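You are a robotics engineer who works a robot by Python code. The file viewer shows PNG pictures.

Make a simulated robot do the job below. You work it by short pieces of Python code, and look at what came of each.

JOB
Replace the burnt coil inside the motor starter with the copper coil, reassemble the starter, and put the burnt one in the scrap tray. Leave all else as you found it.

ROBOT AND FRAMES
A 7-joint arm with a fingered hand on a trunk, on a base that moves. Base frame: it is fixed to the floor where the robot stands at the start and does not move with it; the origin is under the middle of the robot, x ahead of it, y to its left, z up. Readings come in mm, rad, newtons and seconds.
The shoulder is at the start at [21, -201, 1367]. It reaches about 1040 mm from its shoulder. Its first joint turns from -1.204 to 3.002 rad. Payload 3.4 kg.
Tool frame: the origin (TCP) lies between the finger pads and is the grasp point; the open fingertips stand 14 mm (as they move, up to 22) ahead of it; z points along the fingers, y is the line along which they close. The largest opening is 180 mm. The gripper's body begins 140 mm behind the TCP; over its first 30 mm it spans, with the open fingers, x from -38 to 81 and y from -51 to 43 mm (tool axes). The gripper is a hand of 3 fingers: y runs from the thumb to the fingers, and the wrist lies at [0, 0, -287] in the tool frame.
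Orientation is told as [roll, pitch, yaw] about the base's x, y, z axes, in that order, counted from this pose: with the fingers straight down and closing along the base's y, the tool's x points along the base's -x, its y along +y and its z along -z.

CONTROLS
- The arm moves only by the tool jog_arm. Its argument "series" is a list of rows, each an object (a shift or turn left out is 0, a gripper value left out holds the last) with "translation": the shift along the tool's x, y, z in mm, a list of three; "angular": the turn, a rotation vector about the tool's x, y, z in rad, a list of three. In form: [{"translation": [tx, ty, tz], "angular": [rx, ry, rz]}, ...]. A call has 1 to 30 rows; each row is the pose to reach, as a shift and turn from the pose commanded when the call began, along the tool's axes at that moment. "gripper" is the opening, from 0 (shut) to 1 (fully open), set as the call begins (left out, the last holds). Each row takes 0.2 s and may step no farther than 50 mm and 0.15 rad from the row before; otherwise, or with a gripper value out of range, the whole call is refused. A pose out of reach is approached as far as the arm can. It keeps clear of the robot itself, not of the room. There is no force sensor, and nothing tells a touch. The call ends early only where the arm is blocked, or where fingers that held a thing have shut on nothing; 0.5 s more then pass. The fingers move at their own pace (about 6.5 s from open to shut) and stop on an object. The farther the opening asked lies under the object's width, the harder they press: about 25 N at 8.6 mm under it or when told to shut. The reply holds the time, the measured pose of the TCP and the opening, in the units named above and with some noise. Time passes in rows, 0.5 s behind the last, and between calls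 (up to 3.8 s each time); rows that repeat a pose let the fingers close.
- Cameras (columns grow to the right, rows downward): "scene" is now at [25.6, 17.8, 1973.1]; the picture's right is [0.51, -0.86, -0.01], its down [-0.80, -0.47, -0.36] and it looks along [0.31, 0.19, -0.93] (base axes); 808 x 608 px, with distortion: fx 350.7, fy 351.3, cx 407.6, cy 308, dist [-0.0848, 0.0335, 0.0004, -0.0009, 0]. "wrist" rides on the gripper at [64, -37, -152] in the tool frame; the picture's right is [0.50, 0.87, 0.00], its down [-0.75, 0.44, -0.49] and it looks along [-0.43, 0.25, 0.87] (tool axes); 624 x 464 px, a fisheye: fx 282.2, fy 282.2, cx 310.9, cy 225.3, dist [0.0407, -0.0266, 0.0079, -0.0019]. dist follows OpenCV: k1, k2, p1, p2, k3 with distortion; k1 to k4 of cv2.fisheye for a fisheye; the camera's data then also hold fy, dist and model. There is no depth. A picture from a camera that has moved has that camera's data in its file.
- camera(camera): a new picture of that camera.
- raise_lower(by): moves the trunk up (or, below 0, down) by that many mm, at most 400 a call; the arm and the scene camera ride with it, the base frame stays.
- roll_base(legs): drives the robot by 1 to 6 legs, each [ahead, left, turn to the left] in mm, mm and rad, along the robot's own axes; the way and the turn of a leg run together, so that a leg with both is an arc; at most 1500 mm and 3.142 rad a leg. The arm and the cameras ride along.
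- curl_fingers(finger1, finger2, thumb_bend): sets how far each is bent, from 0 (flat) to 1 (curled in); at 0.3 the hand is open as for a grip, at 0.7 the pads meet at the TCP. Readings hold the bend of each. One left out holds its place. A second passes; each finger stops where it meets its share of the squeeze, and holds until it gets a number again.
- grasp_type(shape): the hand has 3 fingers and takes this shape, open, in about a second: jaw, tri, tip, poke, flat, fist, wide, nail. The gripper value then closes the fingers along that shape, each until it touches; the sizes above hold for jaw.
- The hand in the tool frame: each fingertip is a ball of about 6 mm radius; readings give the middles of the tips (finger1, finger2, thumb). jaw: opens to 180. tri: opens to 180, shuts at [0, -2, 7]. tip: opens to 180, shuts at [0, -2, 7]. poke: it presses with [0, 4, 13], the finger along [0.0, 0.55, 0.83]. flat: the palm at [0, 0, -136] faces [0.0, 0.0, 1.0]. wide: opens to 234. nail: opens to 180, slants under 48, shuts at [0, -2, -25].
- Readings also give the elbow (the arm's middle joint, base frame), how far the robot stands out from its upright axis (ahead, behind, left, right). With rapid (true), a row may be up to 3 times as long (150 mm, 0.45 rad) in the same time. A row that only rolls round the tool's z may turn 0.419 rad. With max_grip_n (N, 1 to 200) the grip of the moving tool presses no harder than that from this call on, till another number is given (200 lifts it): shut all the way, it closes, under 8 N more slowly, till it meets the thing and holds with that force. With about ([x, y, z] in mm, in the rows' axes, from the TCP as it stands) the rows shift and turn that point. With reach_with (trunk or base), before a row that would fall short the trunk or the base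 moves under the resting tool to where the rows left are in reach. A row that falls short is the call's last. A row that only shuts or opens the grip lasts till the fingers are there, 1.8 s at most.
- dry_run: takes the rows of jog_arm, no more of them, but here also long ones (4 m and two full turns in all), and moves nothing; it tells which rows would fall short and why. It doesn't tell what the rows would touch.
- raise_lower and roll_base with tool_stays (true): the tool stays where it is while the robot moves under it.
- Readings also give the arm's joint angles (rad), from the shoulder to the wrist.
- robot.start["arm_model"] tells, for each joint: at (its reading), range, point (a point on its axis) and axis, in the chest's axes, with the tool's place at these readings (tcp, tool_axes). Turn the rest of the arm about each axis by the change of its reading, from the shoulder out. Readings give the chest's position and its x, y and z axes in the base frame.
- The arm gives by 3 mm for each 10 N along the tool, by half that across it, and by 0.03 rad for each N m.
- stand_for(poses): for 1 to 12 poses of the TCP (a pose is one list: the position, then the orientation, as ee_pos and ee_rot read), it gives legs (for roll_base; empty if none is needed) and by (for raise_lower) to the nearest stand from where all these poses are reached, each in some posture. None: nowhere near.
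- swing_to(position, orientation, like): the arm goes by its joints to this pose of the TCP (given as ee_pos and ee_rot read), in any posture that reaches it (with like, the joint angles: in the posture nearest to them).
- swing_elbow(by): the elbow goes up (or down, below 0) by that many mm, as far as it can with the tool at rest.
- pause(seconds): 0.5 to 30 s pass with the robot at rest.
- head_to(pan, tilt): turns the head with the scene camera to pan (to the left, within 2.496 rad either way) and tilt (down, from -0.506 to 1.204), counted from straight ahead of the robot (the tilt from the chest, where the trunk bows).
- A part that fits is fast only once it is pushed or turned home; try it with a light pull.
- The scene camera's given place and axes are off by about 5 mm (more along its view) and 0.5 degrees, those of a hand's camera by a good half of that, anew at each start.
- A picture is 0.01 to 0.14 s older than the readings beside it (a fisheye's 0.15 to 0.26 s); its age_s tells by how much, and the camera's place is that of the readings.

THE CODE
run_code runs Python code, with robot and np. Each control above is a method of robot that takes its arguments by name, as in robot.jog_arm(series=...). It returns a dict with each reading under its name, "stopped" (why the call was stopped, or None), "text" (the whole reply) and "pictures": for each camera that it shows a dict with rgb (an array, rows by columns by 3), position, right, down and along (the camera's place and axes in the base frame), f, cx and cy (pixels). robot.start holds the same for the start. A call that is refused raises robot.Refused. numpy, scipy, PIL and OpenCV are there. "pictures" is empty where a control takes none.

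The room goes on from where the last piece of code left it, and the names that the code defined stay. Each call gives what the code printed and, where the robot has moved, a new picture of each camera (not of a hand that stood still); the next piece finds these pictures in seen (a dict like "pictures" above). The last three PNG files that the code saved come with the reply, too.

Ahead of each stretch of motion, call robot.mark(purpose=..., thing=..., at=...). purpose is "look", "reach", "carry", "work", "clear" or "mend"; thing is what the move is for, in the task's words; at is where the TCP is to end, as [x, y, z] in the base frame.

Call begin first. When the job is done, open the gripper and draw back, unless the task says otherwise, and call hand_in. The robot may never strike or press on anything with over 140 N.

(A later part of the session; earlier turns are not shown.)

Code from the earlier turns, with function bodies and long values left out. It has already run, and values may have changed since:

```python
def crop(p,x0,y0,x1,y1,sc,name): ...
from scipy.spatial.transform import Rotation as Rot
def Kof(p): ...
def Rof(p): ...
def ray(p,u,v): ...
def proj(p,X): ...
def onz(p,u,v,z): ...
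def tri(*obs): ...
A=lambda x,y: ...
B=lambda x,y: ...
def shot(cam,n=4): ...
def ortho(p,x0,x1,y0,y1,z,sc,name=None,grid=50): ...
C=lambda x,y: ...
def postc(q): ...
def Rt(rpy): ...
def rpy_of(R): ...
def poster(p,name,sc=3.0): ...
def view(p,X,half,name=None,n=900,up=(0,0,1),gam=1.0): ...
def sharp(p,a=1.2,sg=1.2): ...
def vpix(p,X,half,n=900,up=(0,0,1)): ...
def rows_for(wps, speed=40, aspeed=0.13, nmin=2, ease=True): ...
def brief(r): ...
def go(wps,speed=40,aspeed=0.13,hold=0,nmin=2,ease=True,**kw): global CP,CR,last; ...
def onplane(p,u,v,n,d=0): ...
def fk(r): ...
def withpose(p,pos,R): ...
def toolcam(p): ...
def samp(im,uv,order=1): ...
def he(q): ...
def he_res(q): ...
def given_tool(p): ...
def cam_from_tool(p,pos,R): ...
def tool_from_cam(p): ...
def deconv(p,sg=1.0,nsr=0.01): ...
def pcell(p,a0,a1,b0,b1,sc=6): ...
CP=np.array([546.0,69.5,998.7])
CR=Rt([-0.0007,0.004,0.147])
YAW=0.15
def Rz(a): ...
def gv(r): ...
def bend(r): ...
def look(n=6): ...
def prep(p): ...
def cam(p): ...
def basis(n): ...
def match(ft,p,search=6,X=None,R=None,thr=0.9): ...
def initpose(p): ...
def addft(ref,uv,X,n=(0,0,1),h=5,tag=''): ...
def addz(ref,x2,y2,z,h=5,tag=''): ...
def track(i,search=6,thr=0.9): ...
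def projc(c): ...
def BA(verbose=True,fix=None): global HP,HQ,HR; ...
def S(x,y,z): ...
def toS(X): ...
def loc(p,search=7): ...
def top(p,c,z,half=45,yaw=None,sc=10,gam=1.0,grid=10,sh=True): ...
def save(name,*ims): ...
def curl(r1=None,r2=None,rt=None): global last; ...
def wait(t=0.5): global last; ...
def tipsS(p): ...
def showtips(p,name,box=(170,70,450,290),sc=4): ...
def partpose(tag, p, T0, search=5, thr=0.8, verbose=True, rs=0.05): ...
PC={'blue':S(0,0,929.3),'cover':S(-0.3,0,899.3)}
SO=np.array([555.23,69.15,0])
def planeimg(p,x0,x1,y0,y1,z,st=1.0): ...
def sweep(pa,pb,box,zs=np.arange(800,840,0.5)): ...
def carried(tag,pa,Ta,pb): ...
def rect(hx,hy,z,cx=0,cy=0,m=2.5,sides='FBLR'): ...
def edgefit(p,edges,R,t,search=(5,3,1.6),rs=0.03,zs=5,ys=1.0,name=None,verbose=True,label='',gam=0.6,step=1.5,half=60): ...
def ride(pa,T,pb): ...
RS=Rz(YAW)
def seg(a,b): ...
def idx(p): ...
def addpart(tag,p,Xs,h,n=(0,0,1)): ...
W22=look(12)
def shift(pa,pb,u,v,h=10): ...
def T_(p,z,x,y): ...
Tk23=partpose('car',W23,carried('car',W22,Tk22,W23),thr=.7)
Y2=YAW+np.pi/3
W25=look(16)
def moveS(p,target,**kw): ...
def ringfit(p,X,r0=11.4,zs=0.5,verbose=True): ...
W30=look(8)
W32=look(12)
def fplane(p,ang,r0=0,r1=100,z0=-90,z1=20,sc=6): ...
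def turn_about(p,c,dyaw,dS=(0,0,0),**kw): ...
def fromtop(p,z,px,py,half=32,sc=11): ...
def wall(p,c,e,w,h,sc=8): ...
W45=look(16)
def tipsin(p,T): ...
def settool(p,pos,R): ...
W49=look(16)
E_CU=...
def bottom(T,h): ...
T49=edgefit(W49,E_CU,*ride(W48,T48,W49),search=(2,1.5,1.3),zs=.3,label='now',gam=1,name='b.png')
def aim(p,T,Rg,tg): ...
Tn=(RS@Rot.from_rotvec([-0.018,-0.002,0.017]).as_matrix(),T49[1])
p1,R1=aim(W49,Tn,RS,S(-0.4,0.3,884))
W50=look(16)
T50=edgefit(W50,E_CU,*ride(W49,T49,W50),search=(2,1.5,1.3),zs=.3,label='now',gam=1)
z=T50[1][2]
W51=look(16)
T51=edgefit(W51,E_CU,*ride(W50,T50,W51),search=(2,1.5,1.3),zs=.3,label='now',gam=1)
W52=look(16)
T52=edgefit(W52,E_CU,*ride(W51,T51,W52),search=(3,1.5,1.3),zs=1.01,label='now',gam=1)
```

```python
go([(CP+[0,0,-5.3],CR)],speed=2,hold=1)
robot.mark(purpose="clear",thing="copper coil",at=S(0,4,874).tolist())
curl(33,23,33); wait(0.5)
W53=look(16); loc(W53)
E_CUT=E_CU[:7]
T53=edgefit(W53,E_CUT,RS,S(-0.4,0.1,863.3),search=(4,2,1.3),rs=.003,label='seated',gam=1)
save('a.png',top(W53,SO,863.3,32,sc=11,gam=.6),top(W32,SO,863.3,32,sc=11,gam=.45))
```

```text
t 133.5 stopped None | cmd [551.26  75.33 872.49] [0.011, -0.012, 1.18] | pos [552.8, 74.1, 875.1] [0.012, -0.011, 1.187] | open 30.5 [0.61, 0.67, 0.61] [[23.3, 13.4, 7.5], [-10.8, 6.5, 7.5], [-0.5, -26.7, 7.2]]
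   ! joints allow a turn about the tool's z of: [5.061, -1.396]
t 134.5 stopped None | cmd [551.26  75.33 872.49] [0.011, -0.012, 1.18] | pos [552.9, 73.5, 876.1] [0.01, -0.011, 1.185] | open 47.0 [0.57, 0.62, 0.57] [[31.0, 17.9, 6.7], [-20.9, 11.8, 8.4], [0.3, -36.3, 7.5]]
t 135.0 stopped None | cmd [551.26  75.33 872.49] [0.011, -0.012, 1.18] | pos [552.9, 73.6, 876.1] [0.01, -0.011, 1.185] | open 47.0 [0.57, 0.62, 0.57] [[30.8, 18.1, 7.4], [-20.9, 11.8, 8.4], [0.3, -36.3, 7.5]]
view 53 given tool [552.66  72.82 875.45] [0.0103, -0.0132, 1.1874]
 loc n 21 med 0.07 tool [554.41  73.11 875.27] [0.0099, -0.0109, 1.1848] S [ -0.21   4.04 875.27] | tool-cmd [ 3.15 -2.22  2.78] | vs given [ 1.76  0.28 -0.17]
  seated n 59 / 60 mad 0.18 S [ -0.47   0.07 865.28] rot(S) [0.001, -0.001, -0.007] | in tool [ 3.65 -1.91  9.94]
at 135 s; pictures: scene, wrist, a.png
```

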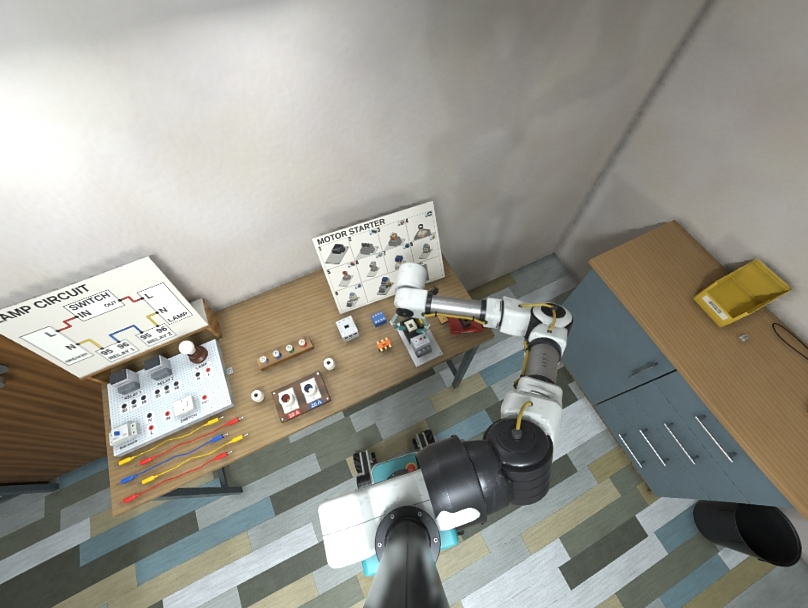

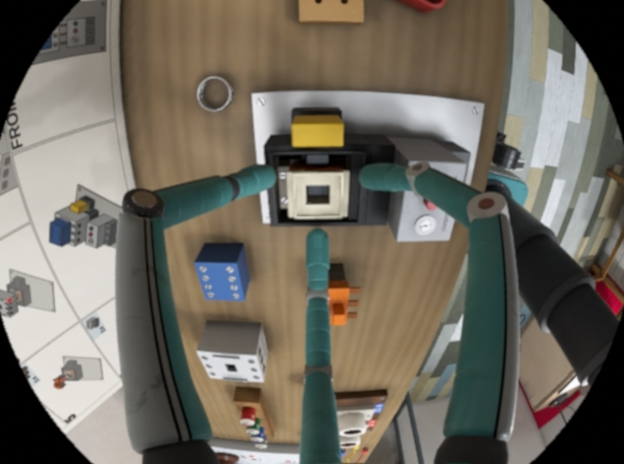

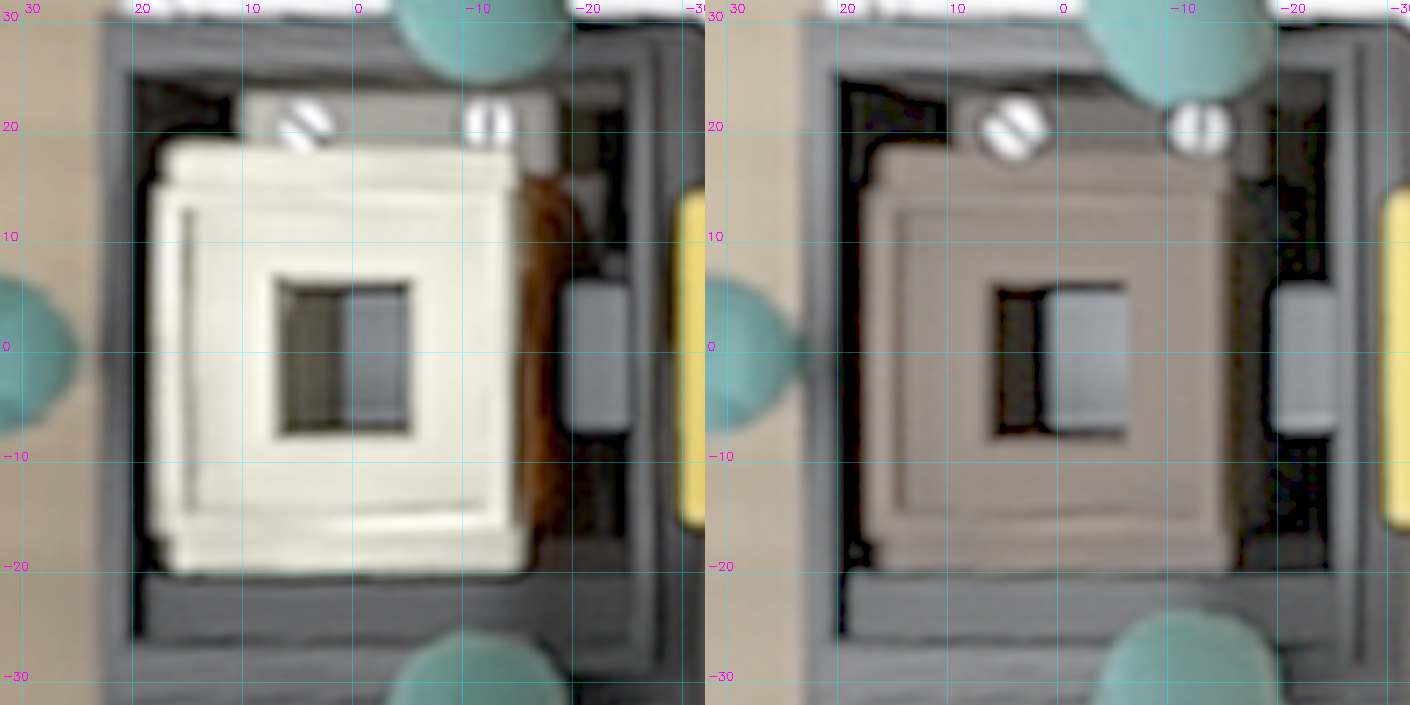

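```python
R2=Rt([0,0.003,Y2]); SPR=S(69.8,-62.3,828.1)
ringfit(W53,SPR); ringfit(W45,SPR)
robot.mark(purpose="reach",thing="spring of the motor starter",at=(SPR+[0,0,5.7]).tolist())
O4=np.array([3.8,-2.0,2.7])
go([(CP+[0,0,24],CR),(S(10,-5,904)-O4,R2),(S(58,-50,895)-O4,R2),(SPR+[0,0,45]-O4,R2),(SPR+[0,0,20]-O4,R2)],speed=20,hold=3,gripper=gv(26),max_grip_n=5)
W54=look(16); loc(W54); X54=ringfit(W54,SPR); print(tipsS(W54))
save('a.png',top(W54,SO,863.3,32,sc=11,gam=.6),top(W30,SO,863.3,32,sc=11,gam=.45))
```

```text
ring 0.93 S [ 69.72 -62.19 828.1 ] in tool [ 21.73 -94.4   46.01]
  ring 0.78 S [ 70.14 -62.05 828.1 ] in tool [ 71.85 -87.14  92.36]
t 137.5 stopped None | cmd [629.76  19.98 845.4 ] [0.0, 0.003, 1.197] | pos [631.8, 19.2, 848.0] [-0.003, -0.005, 1.196] | open 39.0 [0.61, 0.61, 0.61] [[22.0, 13.2, 6.8], [-22.2, 12.6, 7.1], [-0.3, -26.9, 7.7]]
   ! joints allow a turn about the tool's z of: [6.109, -1.047]
view 54 given tool [631.45  19.57 848.13] [-0.003, -0.0053, 1.1974]
 loc n 16 med 0.1 tool [634.14  18.41 847.94] [-0.0003, -0.0044, 1.1976] S [ 70.44 -61.96 847.94] | tool-cmd [ 4.38 -1.57  2.54] | vs given [ 2.69 -1.16 -0.19]
  ring 1.0 S [ 70.53 -62.82 828.1 ] in tool [ 0.78 -0.5  19.84]
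[[ 48.03 -74.4  841.04]
 [ 70.64 -36.41 840.94]
 [ 93.91 -75.12 840.25]]
at 138 s; pictures: scene, wrist, a.png
```

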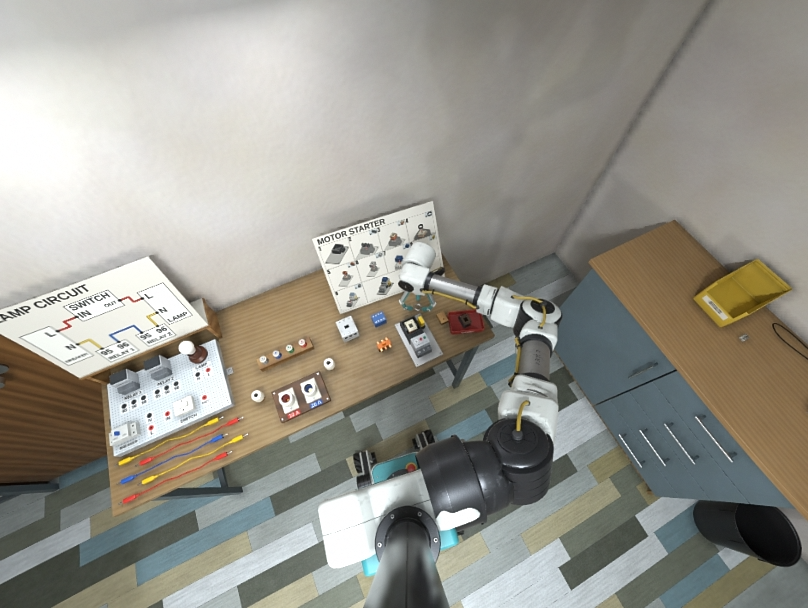

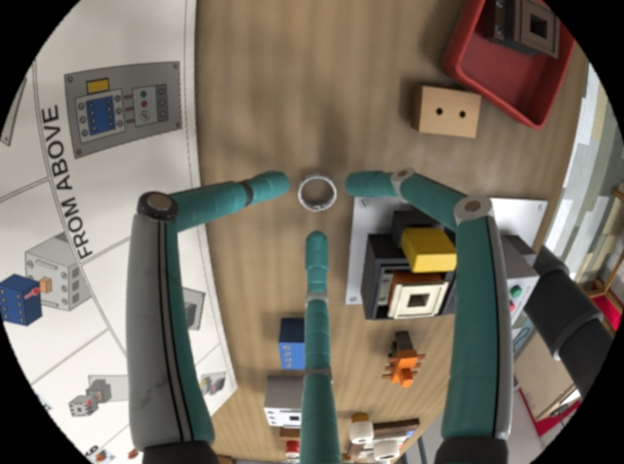

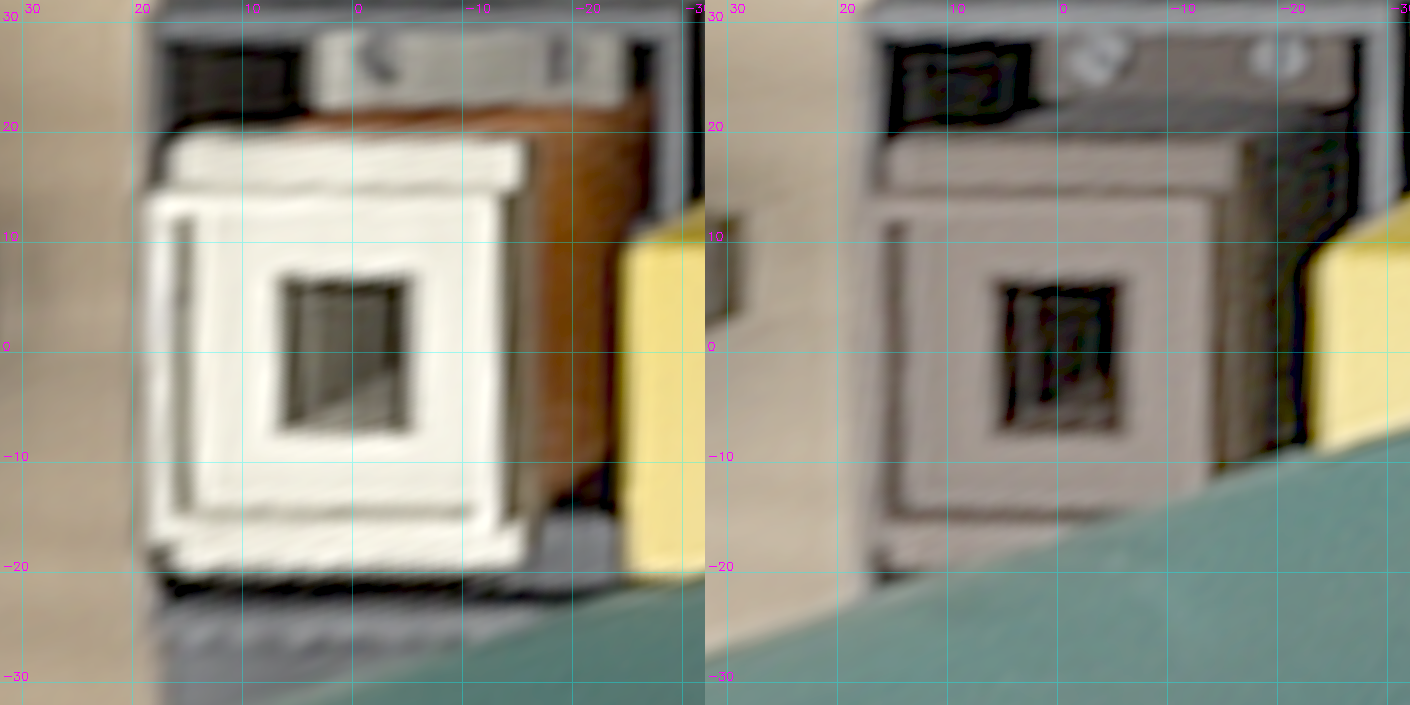

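```python
go([(CP+X54+[0,0,5.6]-W54['tool'][0],Rt([0,0.005,Y2]))],speed=4,hold=1)
go([(CP,CR)],nmin=1,hold=3,gripper=gv(15),max_grip_n=5)
W55=look(8); loc(W55); X55=ringfit(W55,X54)
robot.mark(purpose="carry",thing="spring of the motor starter",at=S(-0.4,0.7,880).tolist())
go([(CP+[0,0,20],CR)],speed=6,hold=1)
W56=look(8); loc(W56); X56=ringfit(W56,X55+W56['tool'][0]-W55['tool'][0])
save('a.png',showtips(W55,None,(260,140,380,260),6),showtips(W56,None,(260,140,380,260),6))
```

```text
t 138.8 stopped None | cmd [629.97  19.15 831.16] [0.0, 0.005, 1.197] | pos [630.1, 16.4, 834.7] [0.001, 0.002, 1.199] | open 39.0 [0.61, 0.61, 0.61] [[22.0, 13.2, 6.8], [-22.2, 12.6, 7.1], [-0.3, -26.9, 7.7]]
   ! joints allow a turn about the tool's z of: [6.109, -1.047]
t 140.2 stopped None | cmd [629.97  19.15 831.16] [0.0, 0.005, 1.197] | pos [630.2, 16.5, 834.4] [0.001, 0.004, 1.199] | open 23.6 [0.66, 0.66, 0.65] [[14.1, 8.9, 7.1], [-13.8, 7.9, 7.3], [0.4, -17.1, 6.8]]
   ! joints allow a turn about the tool's z of: [6.109, -1.047]
view 55 given tool [631.4   16.99 833.32] [-0.0019, 0.0033, 1.1989]
 loc n 14 med 0.11 tool [633.45  17.22 833.11] [0.0, 0.0044, 1.1977] S [ 69.58 -63.04 833.11] | tool-cmd [ 3.48 -1.93  1.95] | vs given [ 2.05  0.23 -0.21]
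  ring 0.94 S [ 69.79 -62.4  828.1 ] in tool [-0.68  0.14  5.01]
t 141.7 stopped None | cmd [629.97  19.15 851.16] [0.0, 0.005, 1.197] | pos [631.6, 17.3, 855.2] [0.001, 0.004, 1.199] | open 23.2 [0.66, 0.66, 0.65] [[13.4, 8.8, 5.5], [-13.8, 7.9, 7.3], [0.4, -17.1, 6.8]]
   ! joints allow a turn about the tool's z of: [6.109, -1.047]
view 56 given tool [630.8   18.84 853.69] [-0.0025, 0.0034, 1.1987]
 loc n 17 med 0.09 tool [633.69  18.1  853.18] [-0.0004, 0.0037, 1.1979] S [ 69.95 -62.2  853.18] | tool-cmd [ 3.71 -1.05  2.02] | vs given [ 2.89 -0.74 -0.51]
  ring 0.78 S [ 70.45 -61.61 848.17] in tool [-0.78 -0.13  5.01]
at 142 s; pictures: scene, wrist, a.png
```

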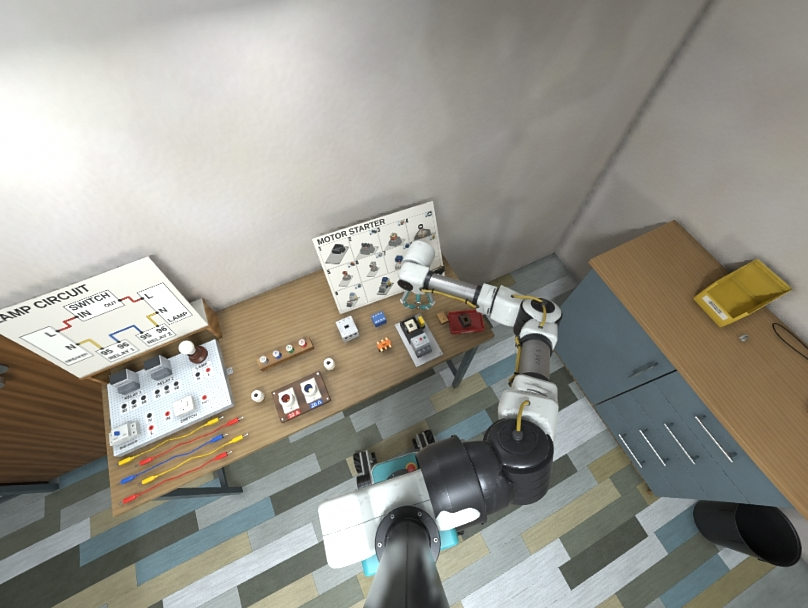

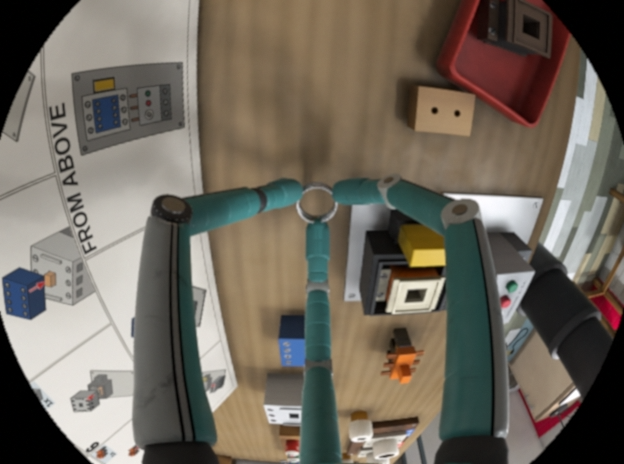

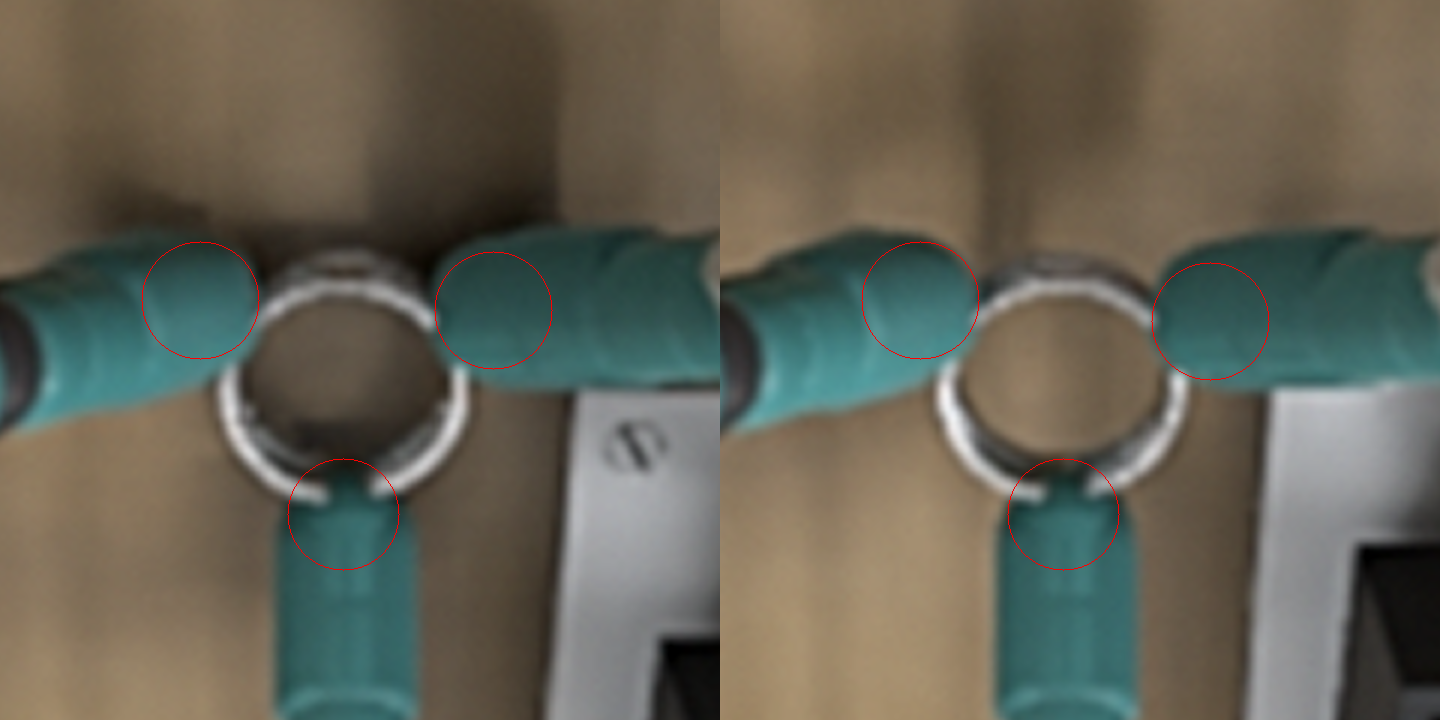

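```python
O5=np.array([3.3,-1.0,2.2])
go([(CP+[0,0,35],CR),(S(50,-42,904)-O5,CR),(S(5,-4,904)-O5,CR),(S(-0.9,0.1,898)-O5,CR),(S(-0.9,0.1,886)-O5,CR)],speed=18,hold=3)
W57=look(12); loc(W57); X57=ringfit(W57,X56+W57['tool'][0]-W56['tool'][0]); showtips(W57,'a.png',(250,130,390,260),7);
```

```text
t 144.5 stopped None | cmd [551.03  70.11 883.8 ] [0.0, 0.005, 1.197] | pos [552.9, 69.2, 886.7] [0.001, 0.004, 1.199] | open 23.2 [0.66, 0.66, 0.65] [[14.1, 8.0, 6.6], [-13.8, 7.9, 7.3], [0.4, -17.1, 6.8]]
   ! joints allow a turn about the tool's z of: [5.061, -1.396]
view 57 given tool [553.04  69.14 887.  ] [-0.0008, 0.0042, 1.1969]
 loc n 26 med 0.06 tool [554.59  69.59 886.48] [-0.0007, 0.0056, 1.1967] S [ -0.57   0.53 886.48] | tool-cmd [ 3.56 -0.52  2.68] | vs given [ 1.55  0.45 -0.52]
  ring 0.79 S [  0.21   0.98 881.47] in tool [-0.81 -0.45  5.  ]
at 145 s; pictures: scene, wrist, a.png
```

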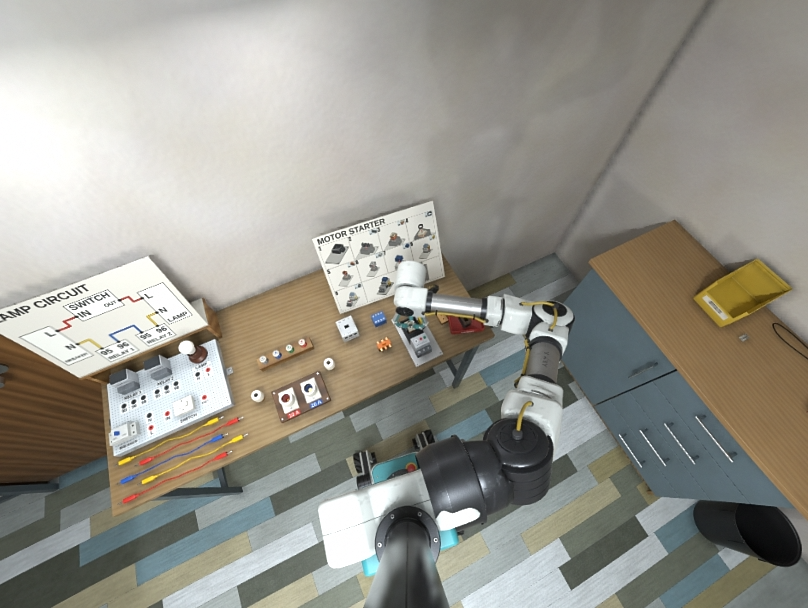

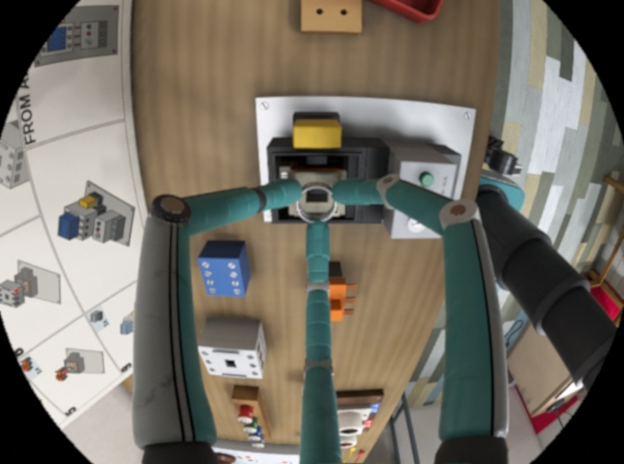

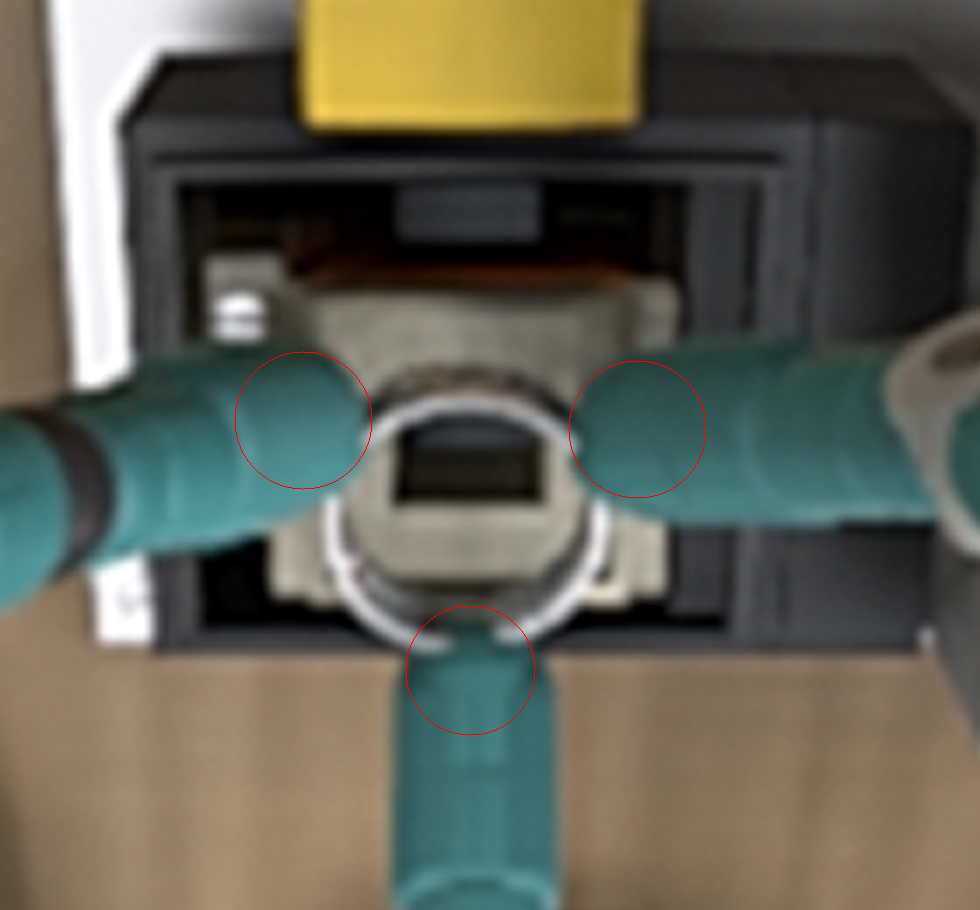

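```python
go([(CP+RS@[-0.5,-0.15,-2],CR),(CP+RS@[-0.5,-0.15,-6.4],CR)],speed=2,hold=2)
W58=look(12); loc(W58); X58=ringfit(W58,X57+W58['tool'][0]-W57['tool'][0])
if np.abs(toS(X58)[:2]-[-0.5,0.7]).max()<1.1:
    robot.mark(purpose="clear",thing="spring of the motor starter",at=S(0,0,905).tolist())
    go([(CP+[0,0,0.8],CR)],nmin=1,hold=3,gripper=gv(25))
    go([(CP+[0,0,22],CR)],speed=8,hold=2)
    W59=look(16); loc(W59); X59=ringfit(W59,S(0,0,873.2))
    save('a.png',top(W59,SO,863.3,32,sc=11,gam=.8),top(W25,SO,863.3,32,sc=11,gam=.5))
```

```text
t 146.0 stopped None | cmd [550.55  69.89 877.4 ] [0.0, 0.005, 1.197] | pos [551.9, 67.8, 881.2] [0.001, 0.004, 1.199] | open 24.2 [0.66, 0.66, 0.64] [[14.1, 8.0, 6.6], [-14.6, 6.4, 6.3], [-0.1, -17.8, 7.2]]
   ! joints allow a turn about the tool's z of: [5.061, -1.396]
view 58 given tool [552.    70.31 879.73] [-0.0031, 0.0055, 1.1983]
 loc n 25 med 0.08 tool [553.45  68.95 880.16] [-0.0009, 0.0049, 1.1969] S [ -1.79   0.07 880.16] | tool-cmd [ 2.89 -0.94  2.76] | vs given [ 1.45 -1.36  0.43]
  ring 0.74 S [ -0.26   0.1  875.16] in tool [-0.82 -1.3   5.01]
t 148.0 stopped None | cmd [550.55  69.89 878.2 ] [0.0, 0.005, 1.197] | pos [551.2, 68.4, 881.9] [0.001, 0.004, 1.199] | open 38.1 [0.61, 0.62, 0.61] [[21.7, 13.6, 8.2], [-22.4, 12.6, 8.1], [0.6, -24.4, 7.1]]
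   ! joints allow a turn about the tool's z of: [5.061, -1.396]
t 149.3 stopped None | cmd [550.55  69.89 900.2 ] [0.0, 0.005, 1.197] | pos [551.9, 68.7, 903.4] [0.001, 0.002, 1.199] | open 38.1 [0.61, 0.62, 0.61] [[21.7, 13.6, 8.2], [-22.4, 12.6, 8.1], [0.6, -24.4, 7.1]]
   ! joints allow a turn about the tool's z of: [4.887, -1.396]
view 59 given tool [551.48  69.3  903.45] [-0.004, 0.0031, 1.198]
 loc n 28 med 0.07 tool [553.63  68.93 902.34] [-0.0019, 0.0037, 1.1974] S [ -1.62   0.02 902.34] | tool-cmd [ 3.07 -0.96  2.14] | vs given [ 2.14 -0.37 -1.11]
  ring 0.8 S [ -0.78   1.53 873.2 ] in tool [-1.84  0.09 29.13]
at 149 s; pictures: scene, wrist, a.png
```

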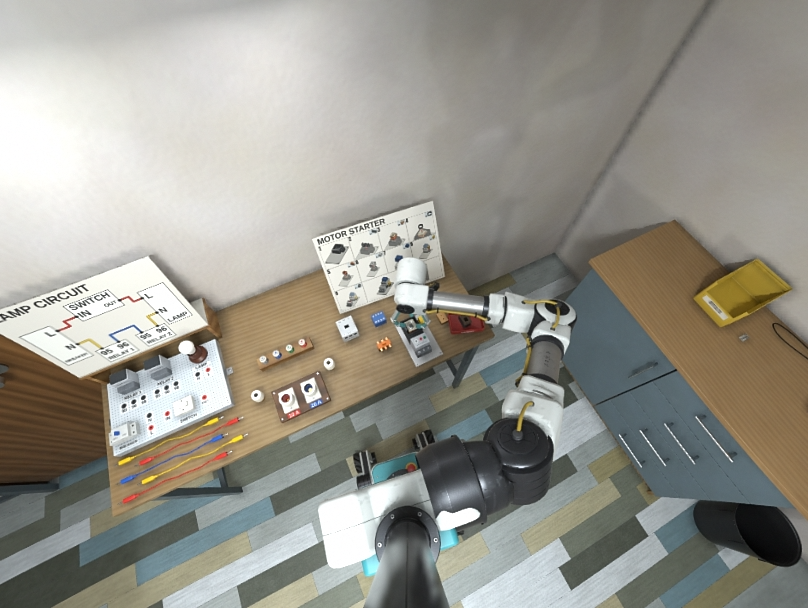

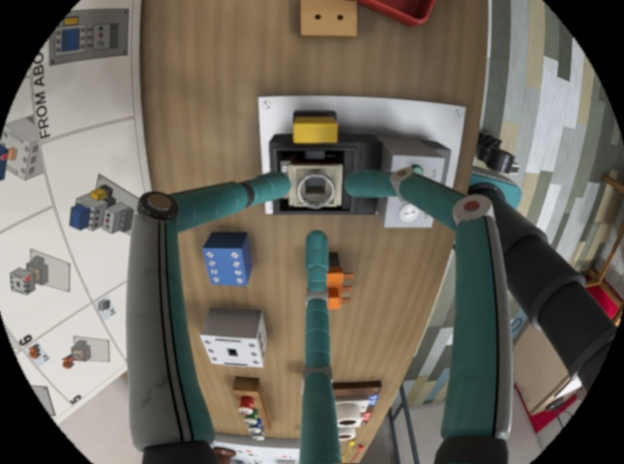

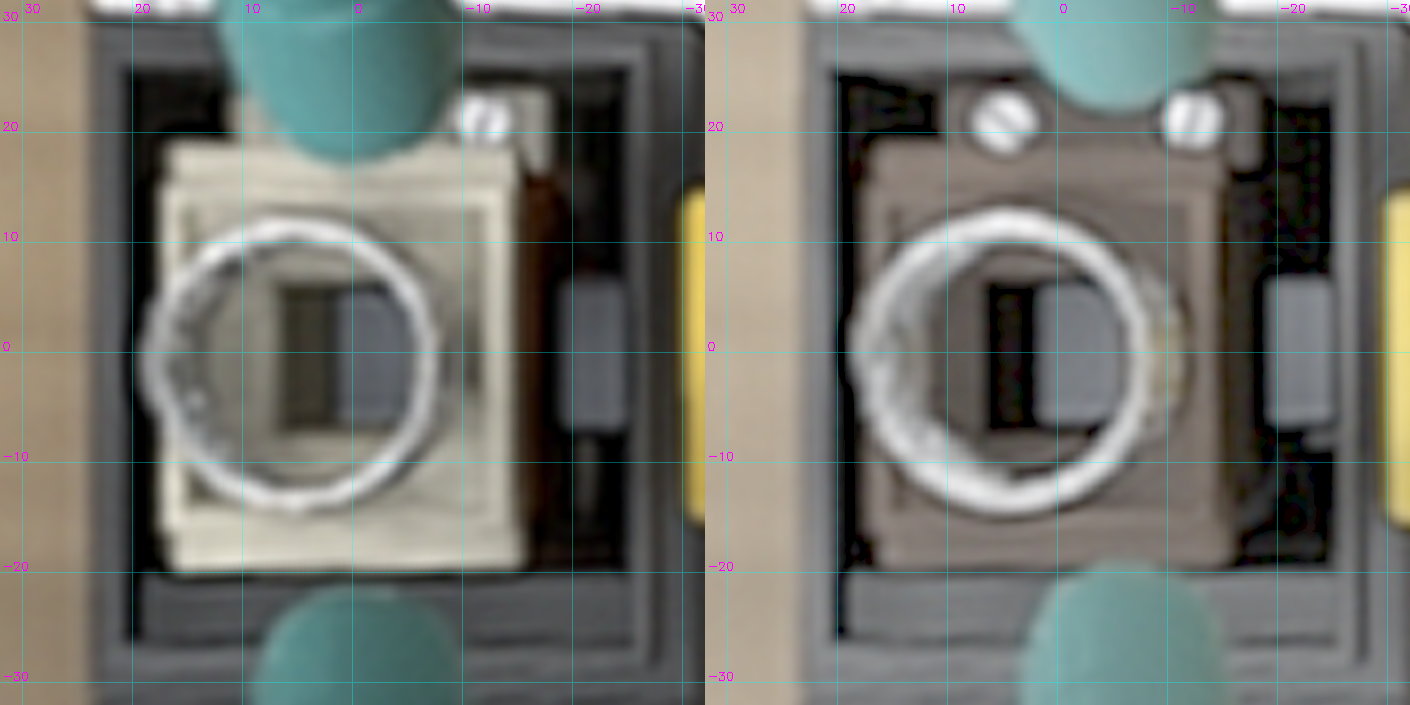

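```python
robot.mark(purpose="reach",thing="orange carrier of the motor starter",at=S(-17.9,137,855.6).tolist())
curl(20,20,60)
O6=np.array([2.5,-0.8,2.9]); R1=Rt([0,0.003,YAW+0.005])
go([(S(-14,115,903)-O6,[0,0.003,YAW+0.1]),(S(-17.9,137,895)-O6,R1),(S(-17.9,137,878)-O6,R1)],speed=20,aspeed=0.13,hold=3,max_grip_n=8)
W60=look(16); loc(W60); Tk60=partpose('car',W60,Tk23,thr=.7); print(tipsS(W60)); ringfit(W60,S(0,0,873.2))
save('a.png',top(W60,SO,863.3,32,sc=11,gam=.8),top(W22,SO,863.3,32,sc=11,gam=.5))
view(deconv(cam(W60),.9,.01),S(0,0,860),38,'b.png',gam=.8);
```

```text
t 150.7 stopped None | cmd [550.55  69.89 900.2 ] [0.0, 0.005, 1.197] | pos [551.9, 68.6, 903.2] [0.001, 0.004, 1.199] | open 44.6 [0.63, 0.63, 0.56] [[19.6, 10.6, 8.2], [-18.2, 10.9, 8.0], [0.2, -45.8, 10.3]]
t 153.6 stopped None | cmd [514.56 202.74 875.1 ] [0.0, 0.003, 0.155] | pos [515.9, 200.2, 877.2] [0.002, 0.004, 0.165] | open 58.9 [0.63, 0.63, 0.45] [[19.6, 10.6, 8.2], [-18.2, 10.9, 8.0], [0.6, -60.1, 8.2]]
   ! joints allow a turn about the tool's z of: [3.665, -2.793]
view 60 given tool [515.76 200.62 877.36] [-0.0011, 0.0031, 0.1639]
 loc n 22 med 0.08 tool [516.05 201.66 877.5 ] [0.0009, 0.0048, 0.1643] S [-18.94 136.87 877.5 ] | tool-cmd [ 1.5  -1.08  2.4 ] | vs given [0.29 1.04 0.14]
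  car n 10 rms 0.2 S [-18.04 111.76 853.03] rot(S) [-0.007, 0.017, 0.012] | in tool [ -0.65 -25.15  24.44]
[[-38.72 147.2  869.4 ]
 [ -0.93 148.04 869.42]
 [-18.72  76.78 869.25]]
  ring 0.38 S [ -0.89   2.16 873.2 ] in tool [ -16.14 -134.96    4.1 ]
at 154 s; pictures: scene, wrist, a.png, b.png
```

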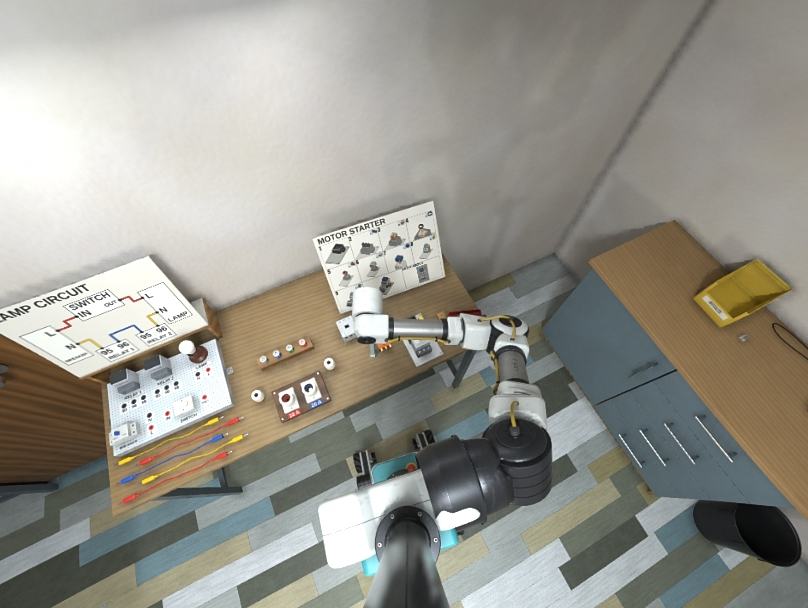

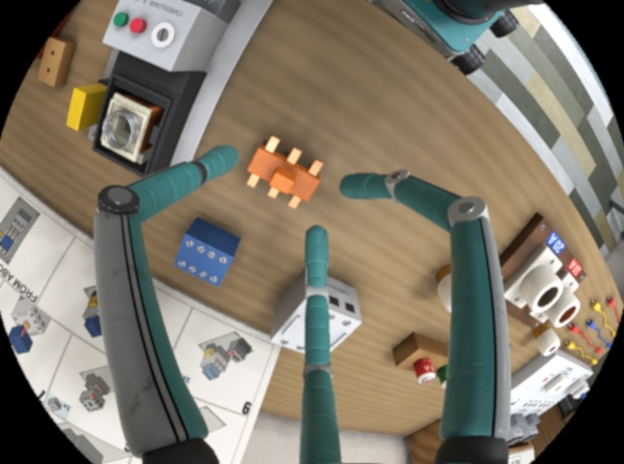

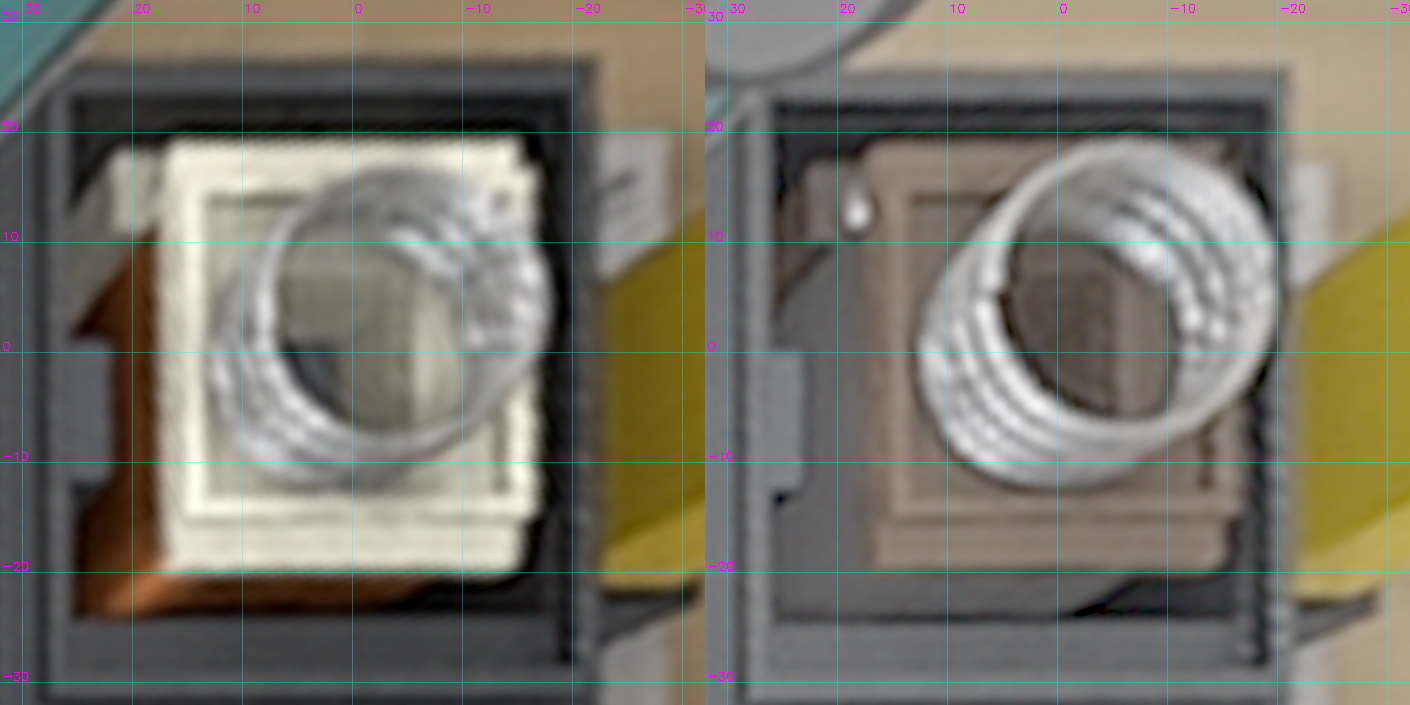

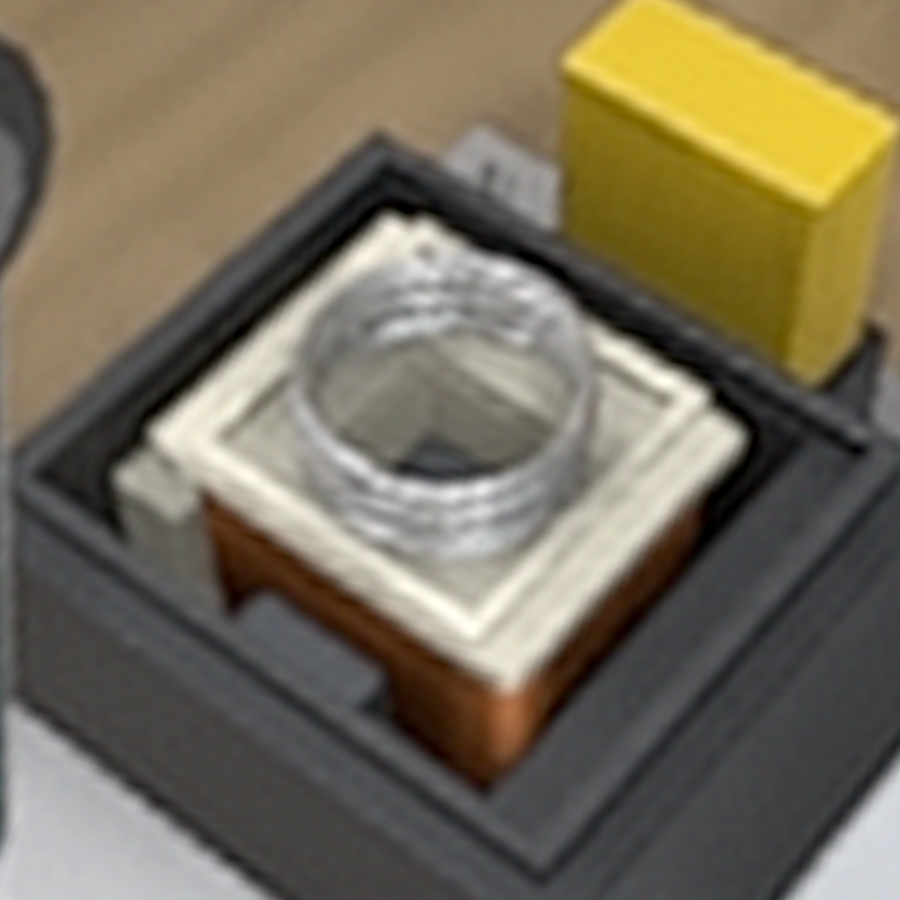

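```python
go([(CP+S(-18.3,136.8,855.9)-W60['tool'][0],CR)],speed=5,hold=2)
W61=look(12); loc(W61); Tk61=partpose('car',W61,Tk60,thr=.7); print(tipsS(W61))
it=W61['tool'][1].T@(PC['car']+Tk61[1]-W61['tool'][0])
if abs(it[0])<1.0 and abs(it[1]+25)<1.0:
    curl(6,6,49); wait(0.5)
    W62=look(12); loc(W62); Tk62=partpose('car',W62,Tk61,thr=.7); showtips(W62,'a.png');
```

```text
t 155.3 stopped None | cmd [515.2  202.76 853.5 ] [0.0, 0.003, 0.155] | pos [515.5, 200.0, 857.9] [0.003, 0.006, 0.154] | open 58.9 [0.63, 0.63, 0.45] [[19.6, 10.6, 8.2], [-18.2, 10.9, 8.0], [0.6, -60.1, 8.2]]
   ! joints allow a turn about the tool's z of: [3.84, -2.793]
view 61 given tool [516.32 202.21 856.93] [-0.0003, 0.0041, 0.1568]
 loc n 16 med 0.06 tool [516.65 202.79 856.61] [0.0024, 0.0048, 0.1558] S [-18.17 137.91 856.61] | tool-cmd [1.45 0.03 3.11] | vs given [ 0.33  0.58 -0.31]
  car n 10 rms 0.18 S [-17.98 111.87 852.78] rot(S) [-0.005, 0.011, 0.01] | in tool [ -0.06 -26.04   3.77]
[[-37.87 148.41 848.53]
 [ -0.08 148.93 848.55]
 [-18.46  77.82 848.27]]
at 155 s; pictures: scene, wrist
```

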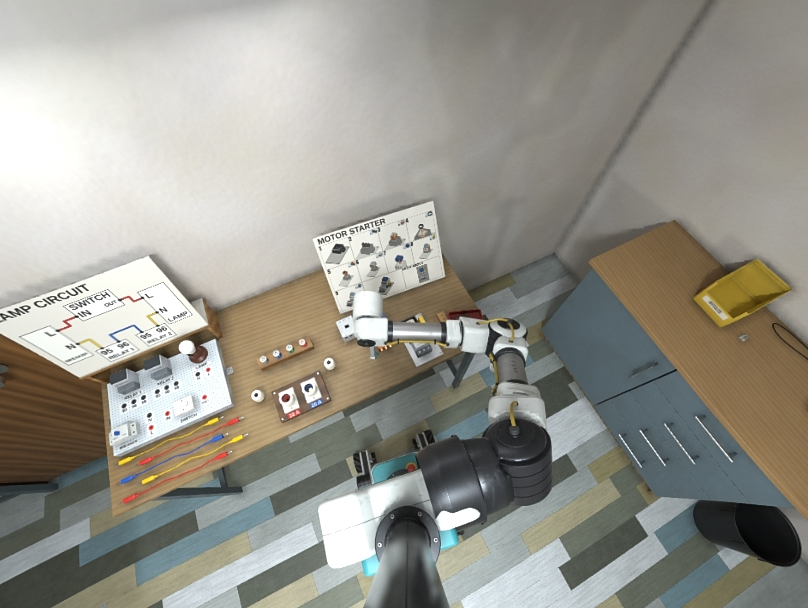

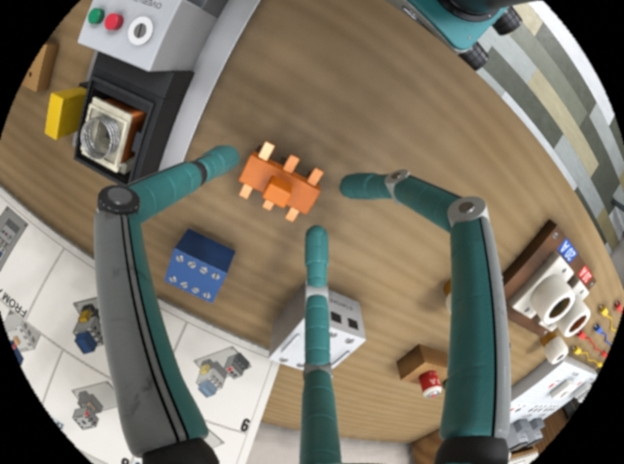

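```python
go([(CP+RS@[0,-0.6,-0.6],CR)],nmin=1,hold=0)
curl(6,6,49); wait(0.5)
W62=look(12); loc(W62); Tk62=partpose('car',W62,Tk61,thr=.7); showtips(W62,'a.png');
```

```text
t 155.8 stopped None | cmd [515.29 202.17 852.9 ] [0.0, 0.003, 0.155] | pos [515.6, 200.8, 857.1] [0.003, 0.004, 0.154] | open 58.9 [0.63, 0.63, 0.45] [[19.6, 10.6, 8.2], [-18.2, 10.9, 8.0], [0.6, -60.1, 8.2]]
   ! joints allow a turn about the tool's z of: [3.84, -2.793]
t 157.2 stopped None | cmd [515.29 202.17 852.9 ] [0.0, 0.003, 0.155] | pos [515.6, 200.8, 857.0] [0.003, 0.004, 0.154] | open 42.6 [0.69, 0.7, 0.49] [[6.7, 4.3, 7.8], [-5.4, 3.2, 6.8], [-0.4, -52.5, 7.4]]
t 157.7 stopped None | cmd [515.29 202.17 852.9 ] [0.0, 0.003, 0.155] | pos [515.7, 200.7, 856.8] [0.003, 0.004, 0.154] | open 41.4 [0.69, 0.7, 0.49] [[6.7, 4.3, 7.8], [-5.8, 1.6, 6.1], [-0.3, -52.1, 7.2]]
view 62 given tool [515.97 201.04 855.39] [0.0009, 0.0039, 0.1559]
 loc n 16 med 0.05 tool [516.65 202.45 855.16] [0.0021, 0.0041, 0.1554] S [-18.23 137.57 855.16] | tool-cmd [1.36 0.28 2.26] | vs given [ 0.67  1.41 -0.23]
  car n 9 rms 0.33 S [-22.   112.94 852.78] rot(S) [-0.024, 0.012, 0.172] | in tool [  3.89 -24.61   2.34]
at 158 s; pictures: scene, wrist, a.png
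```

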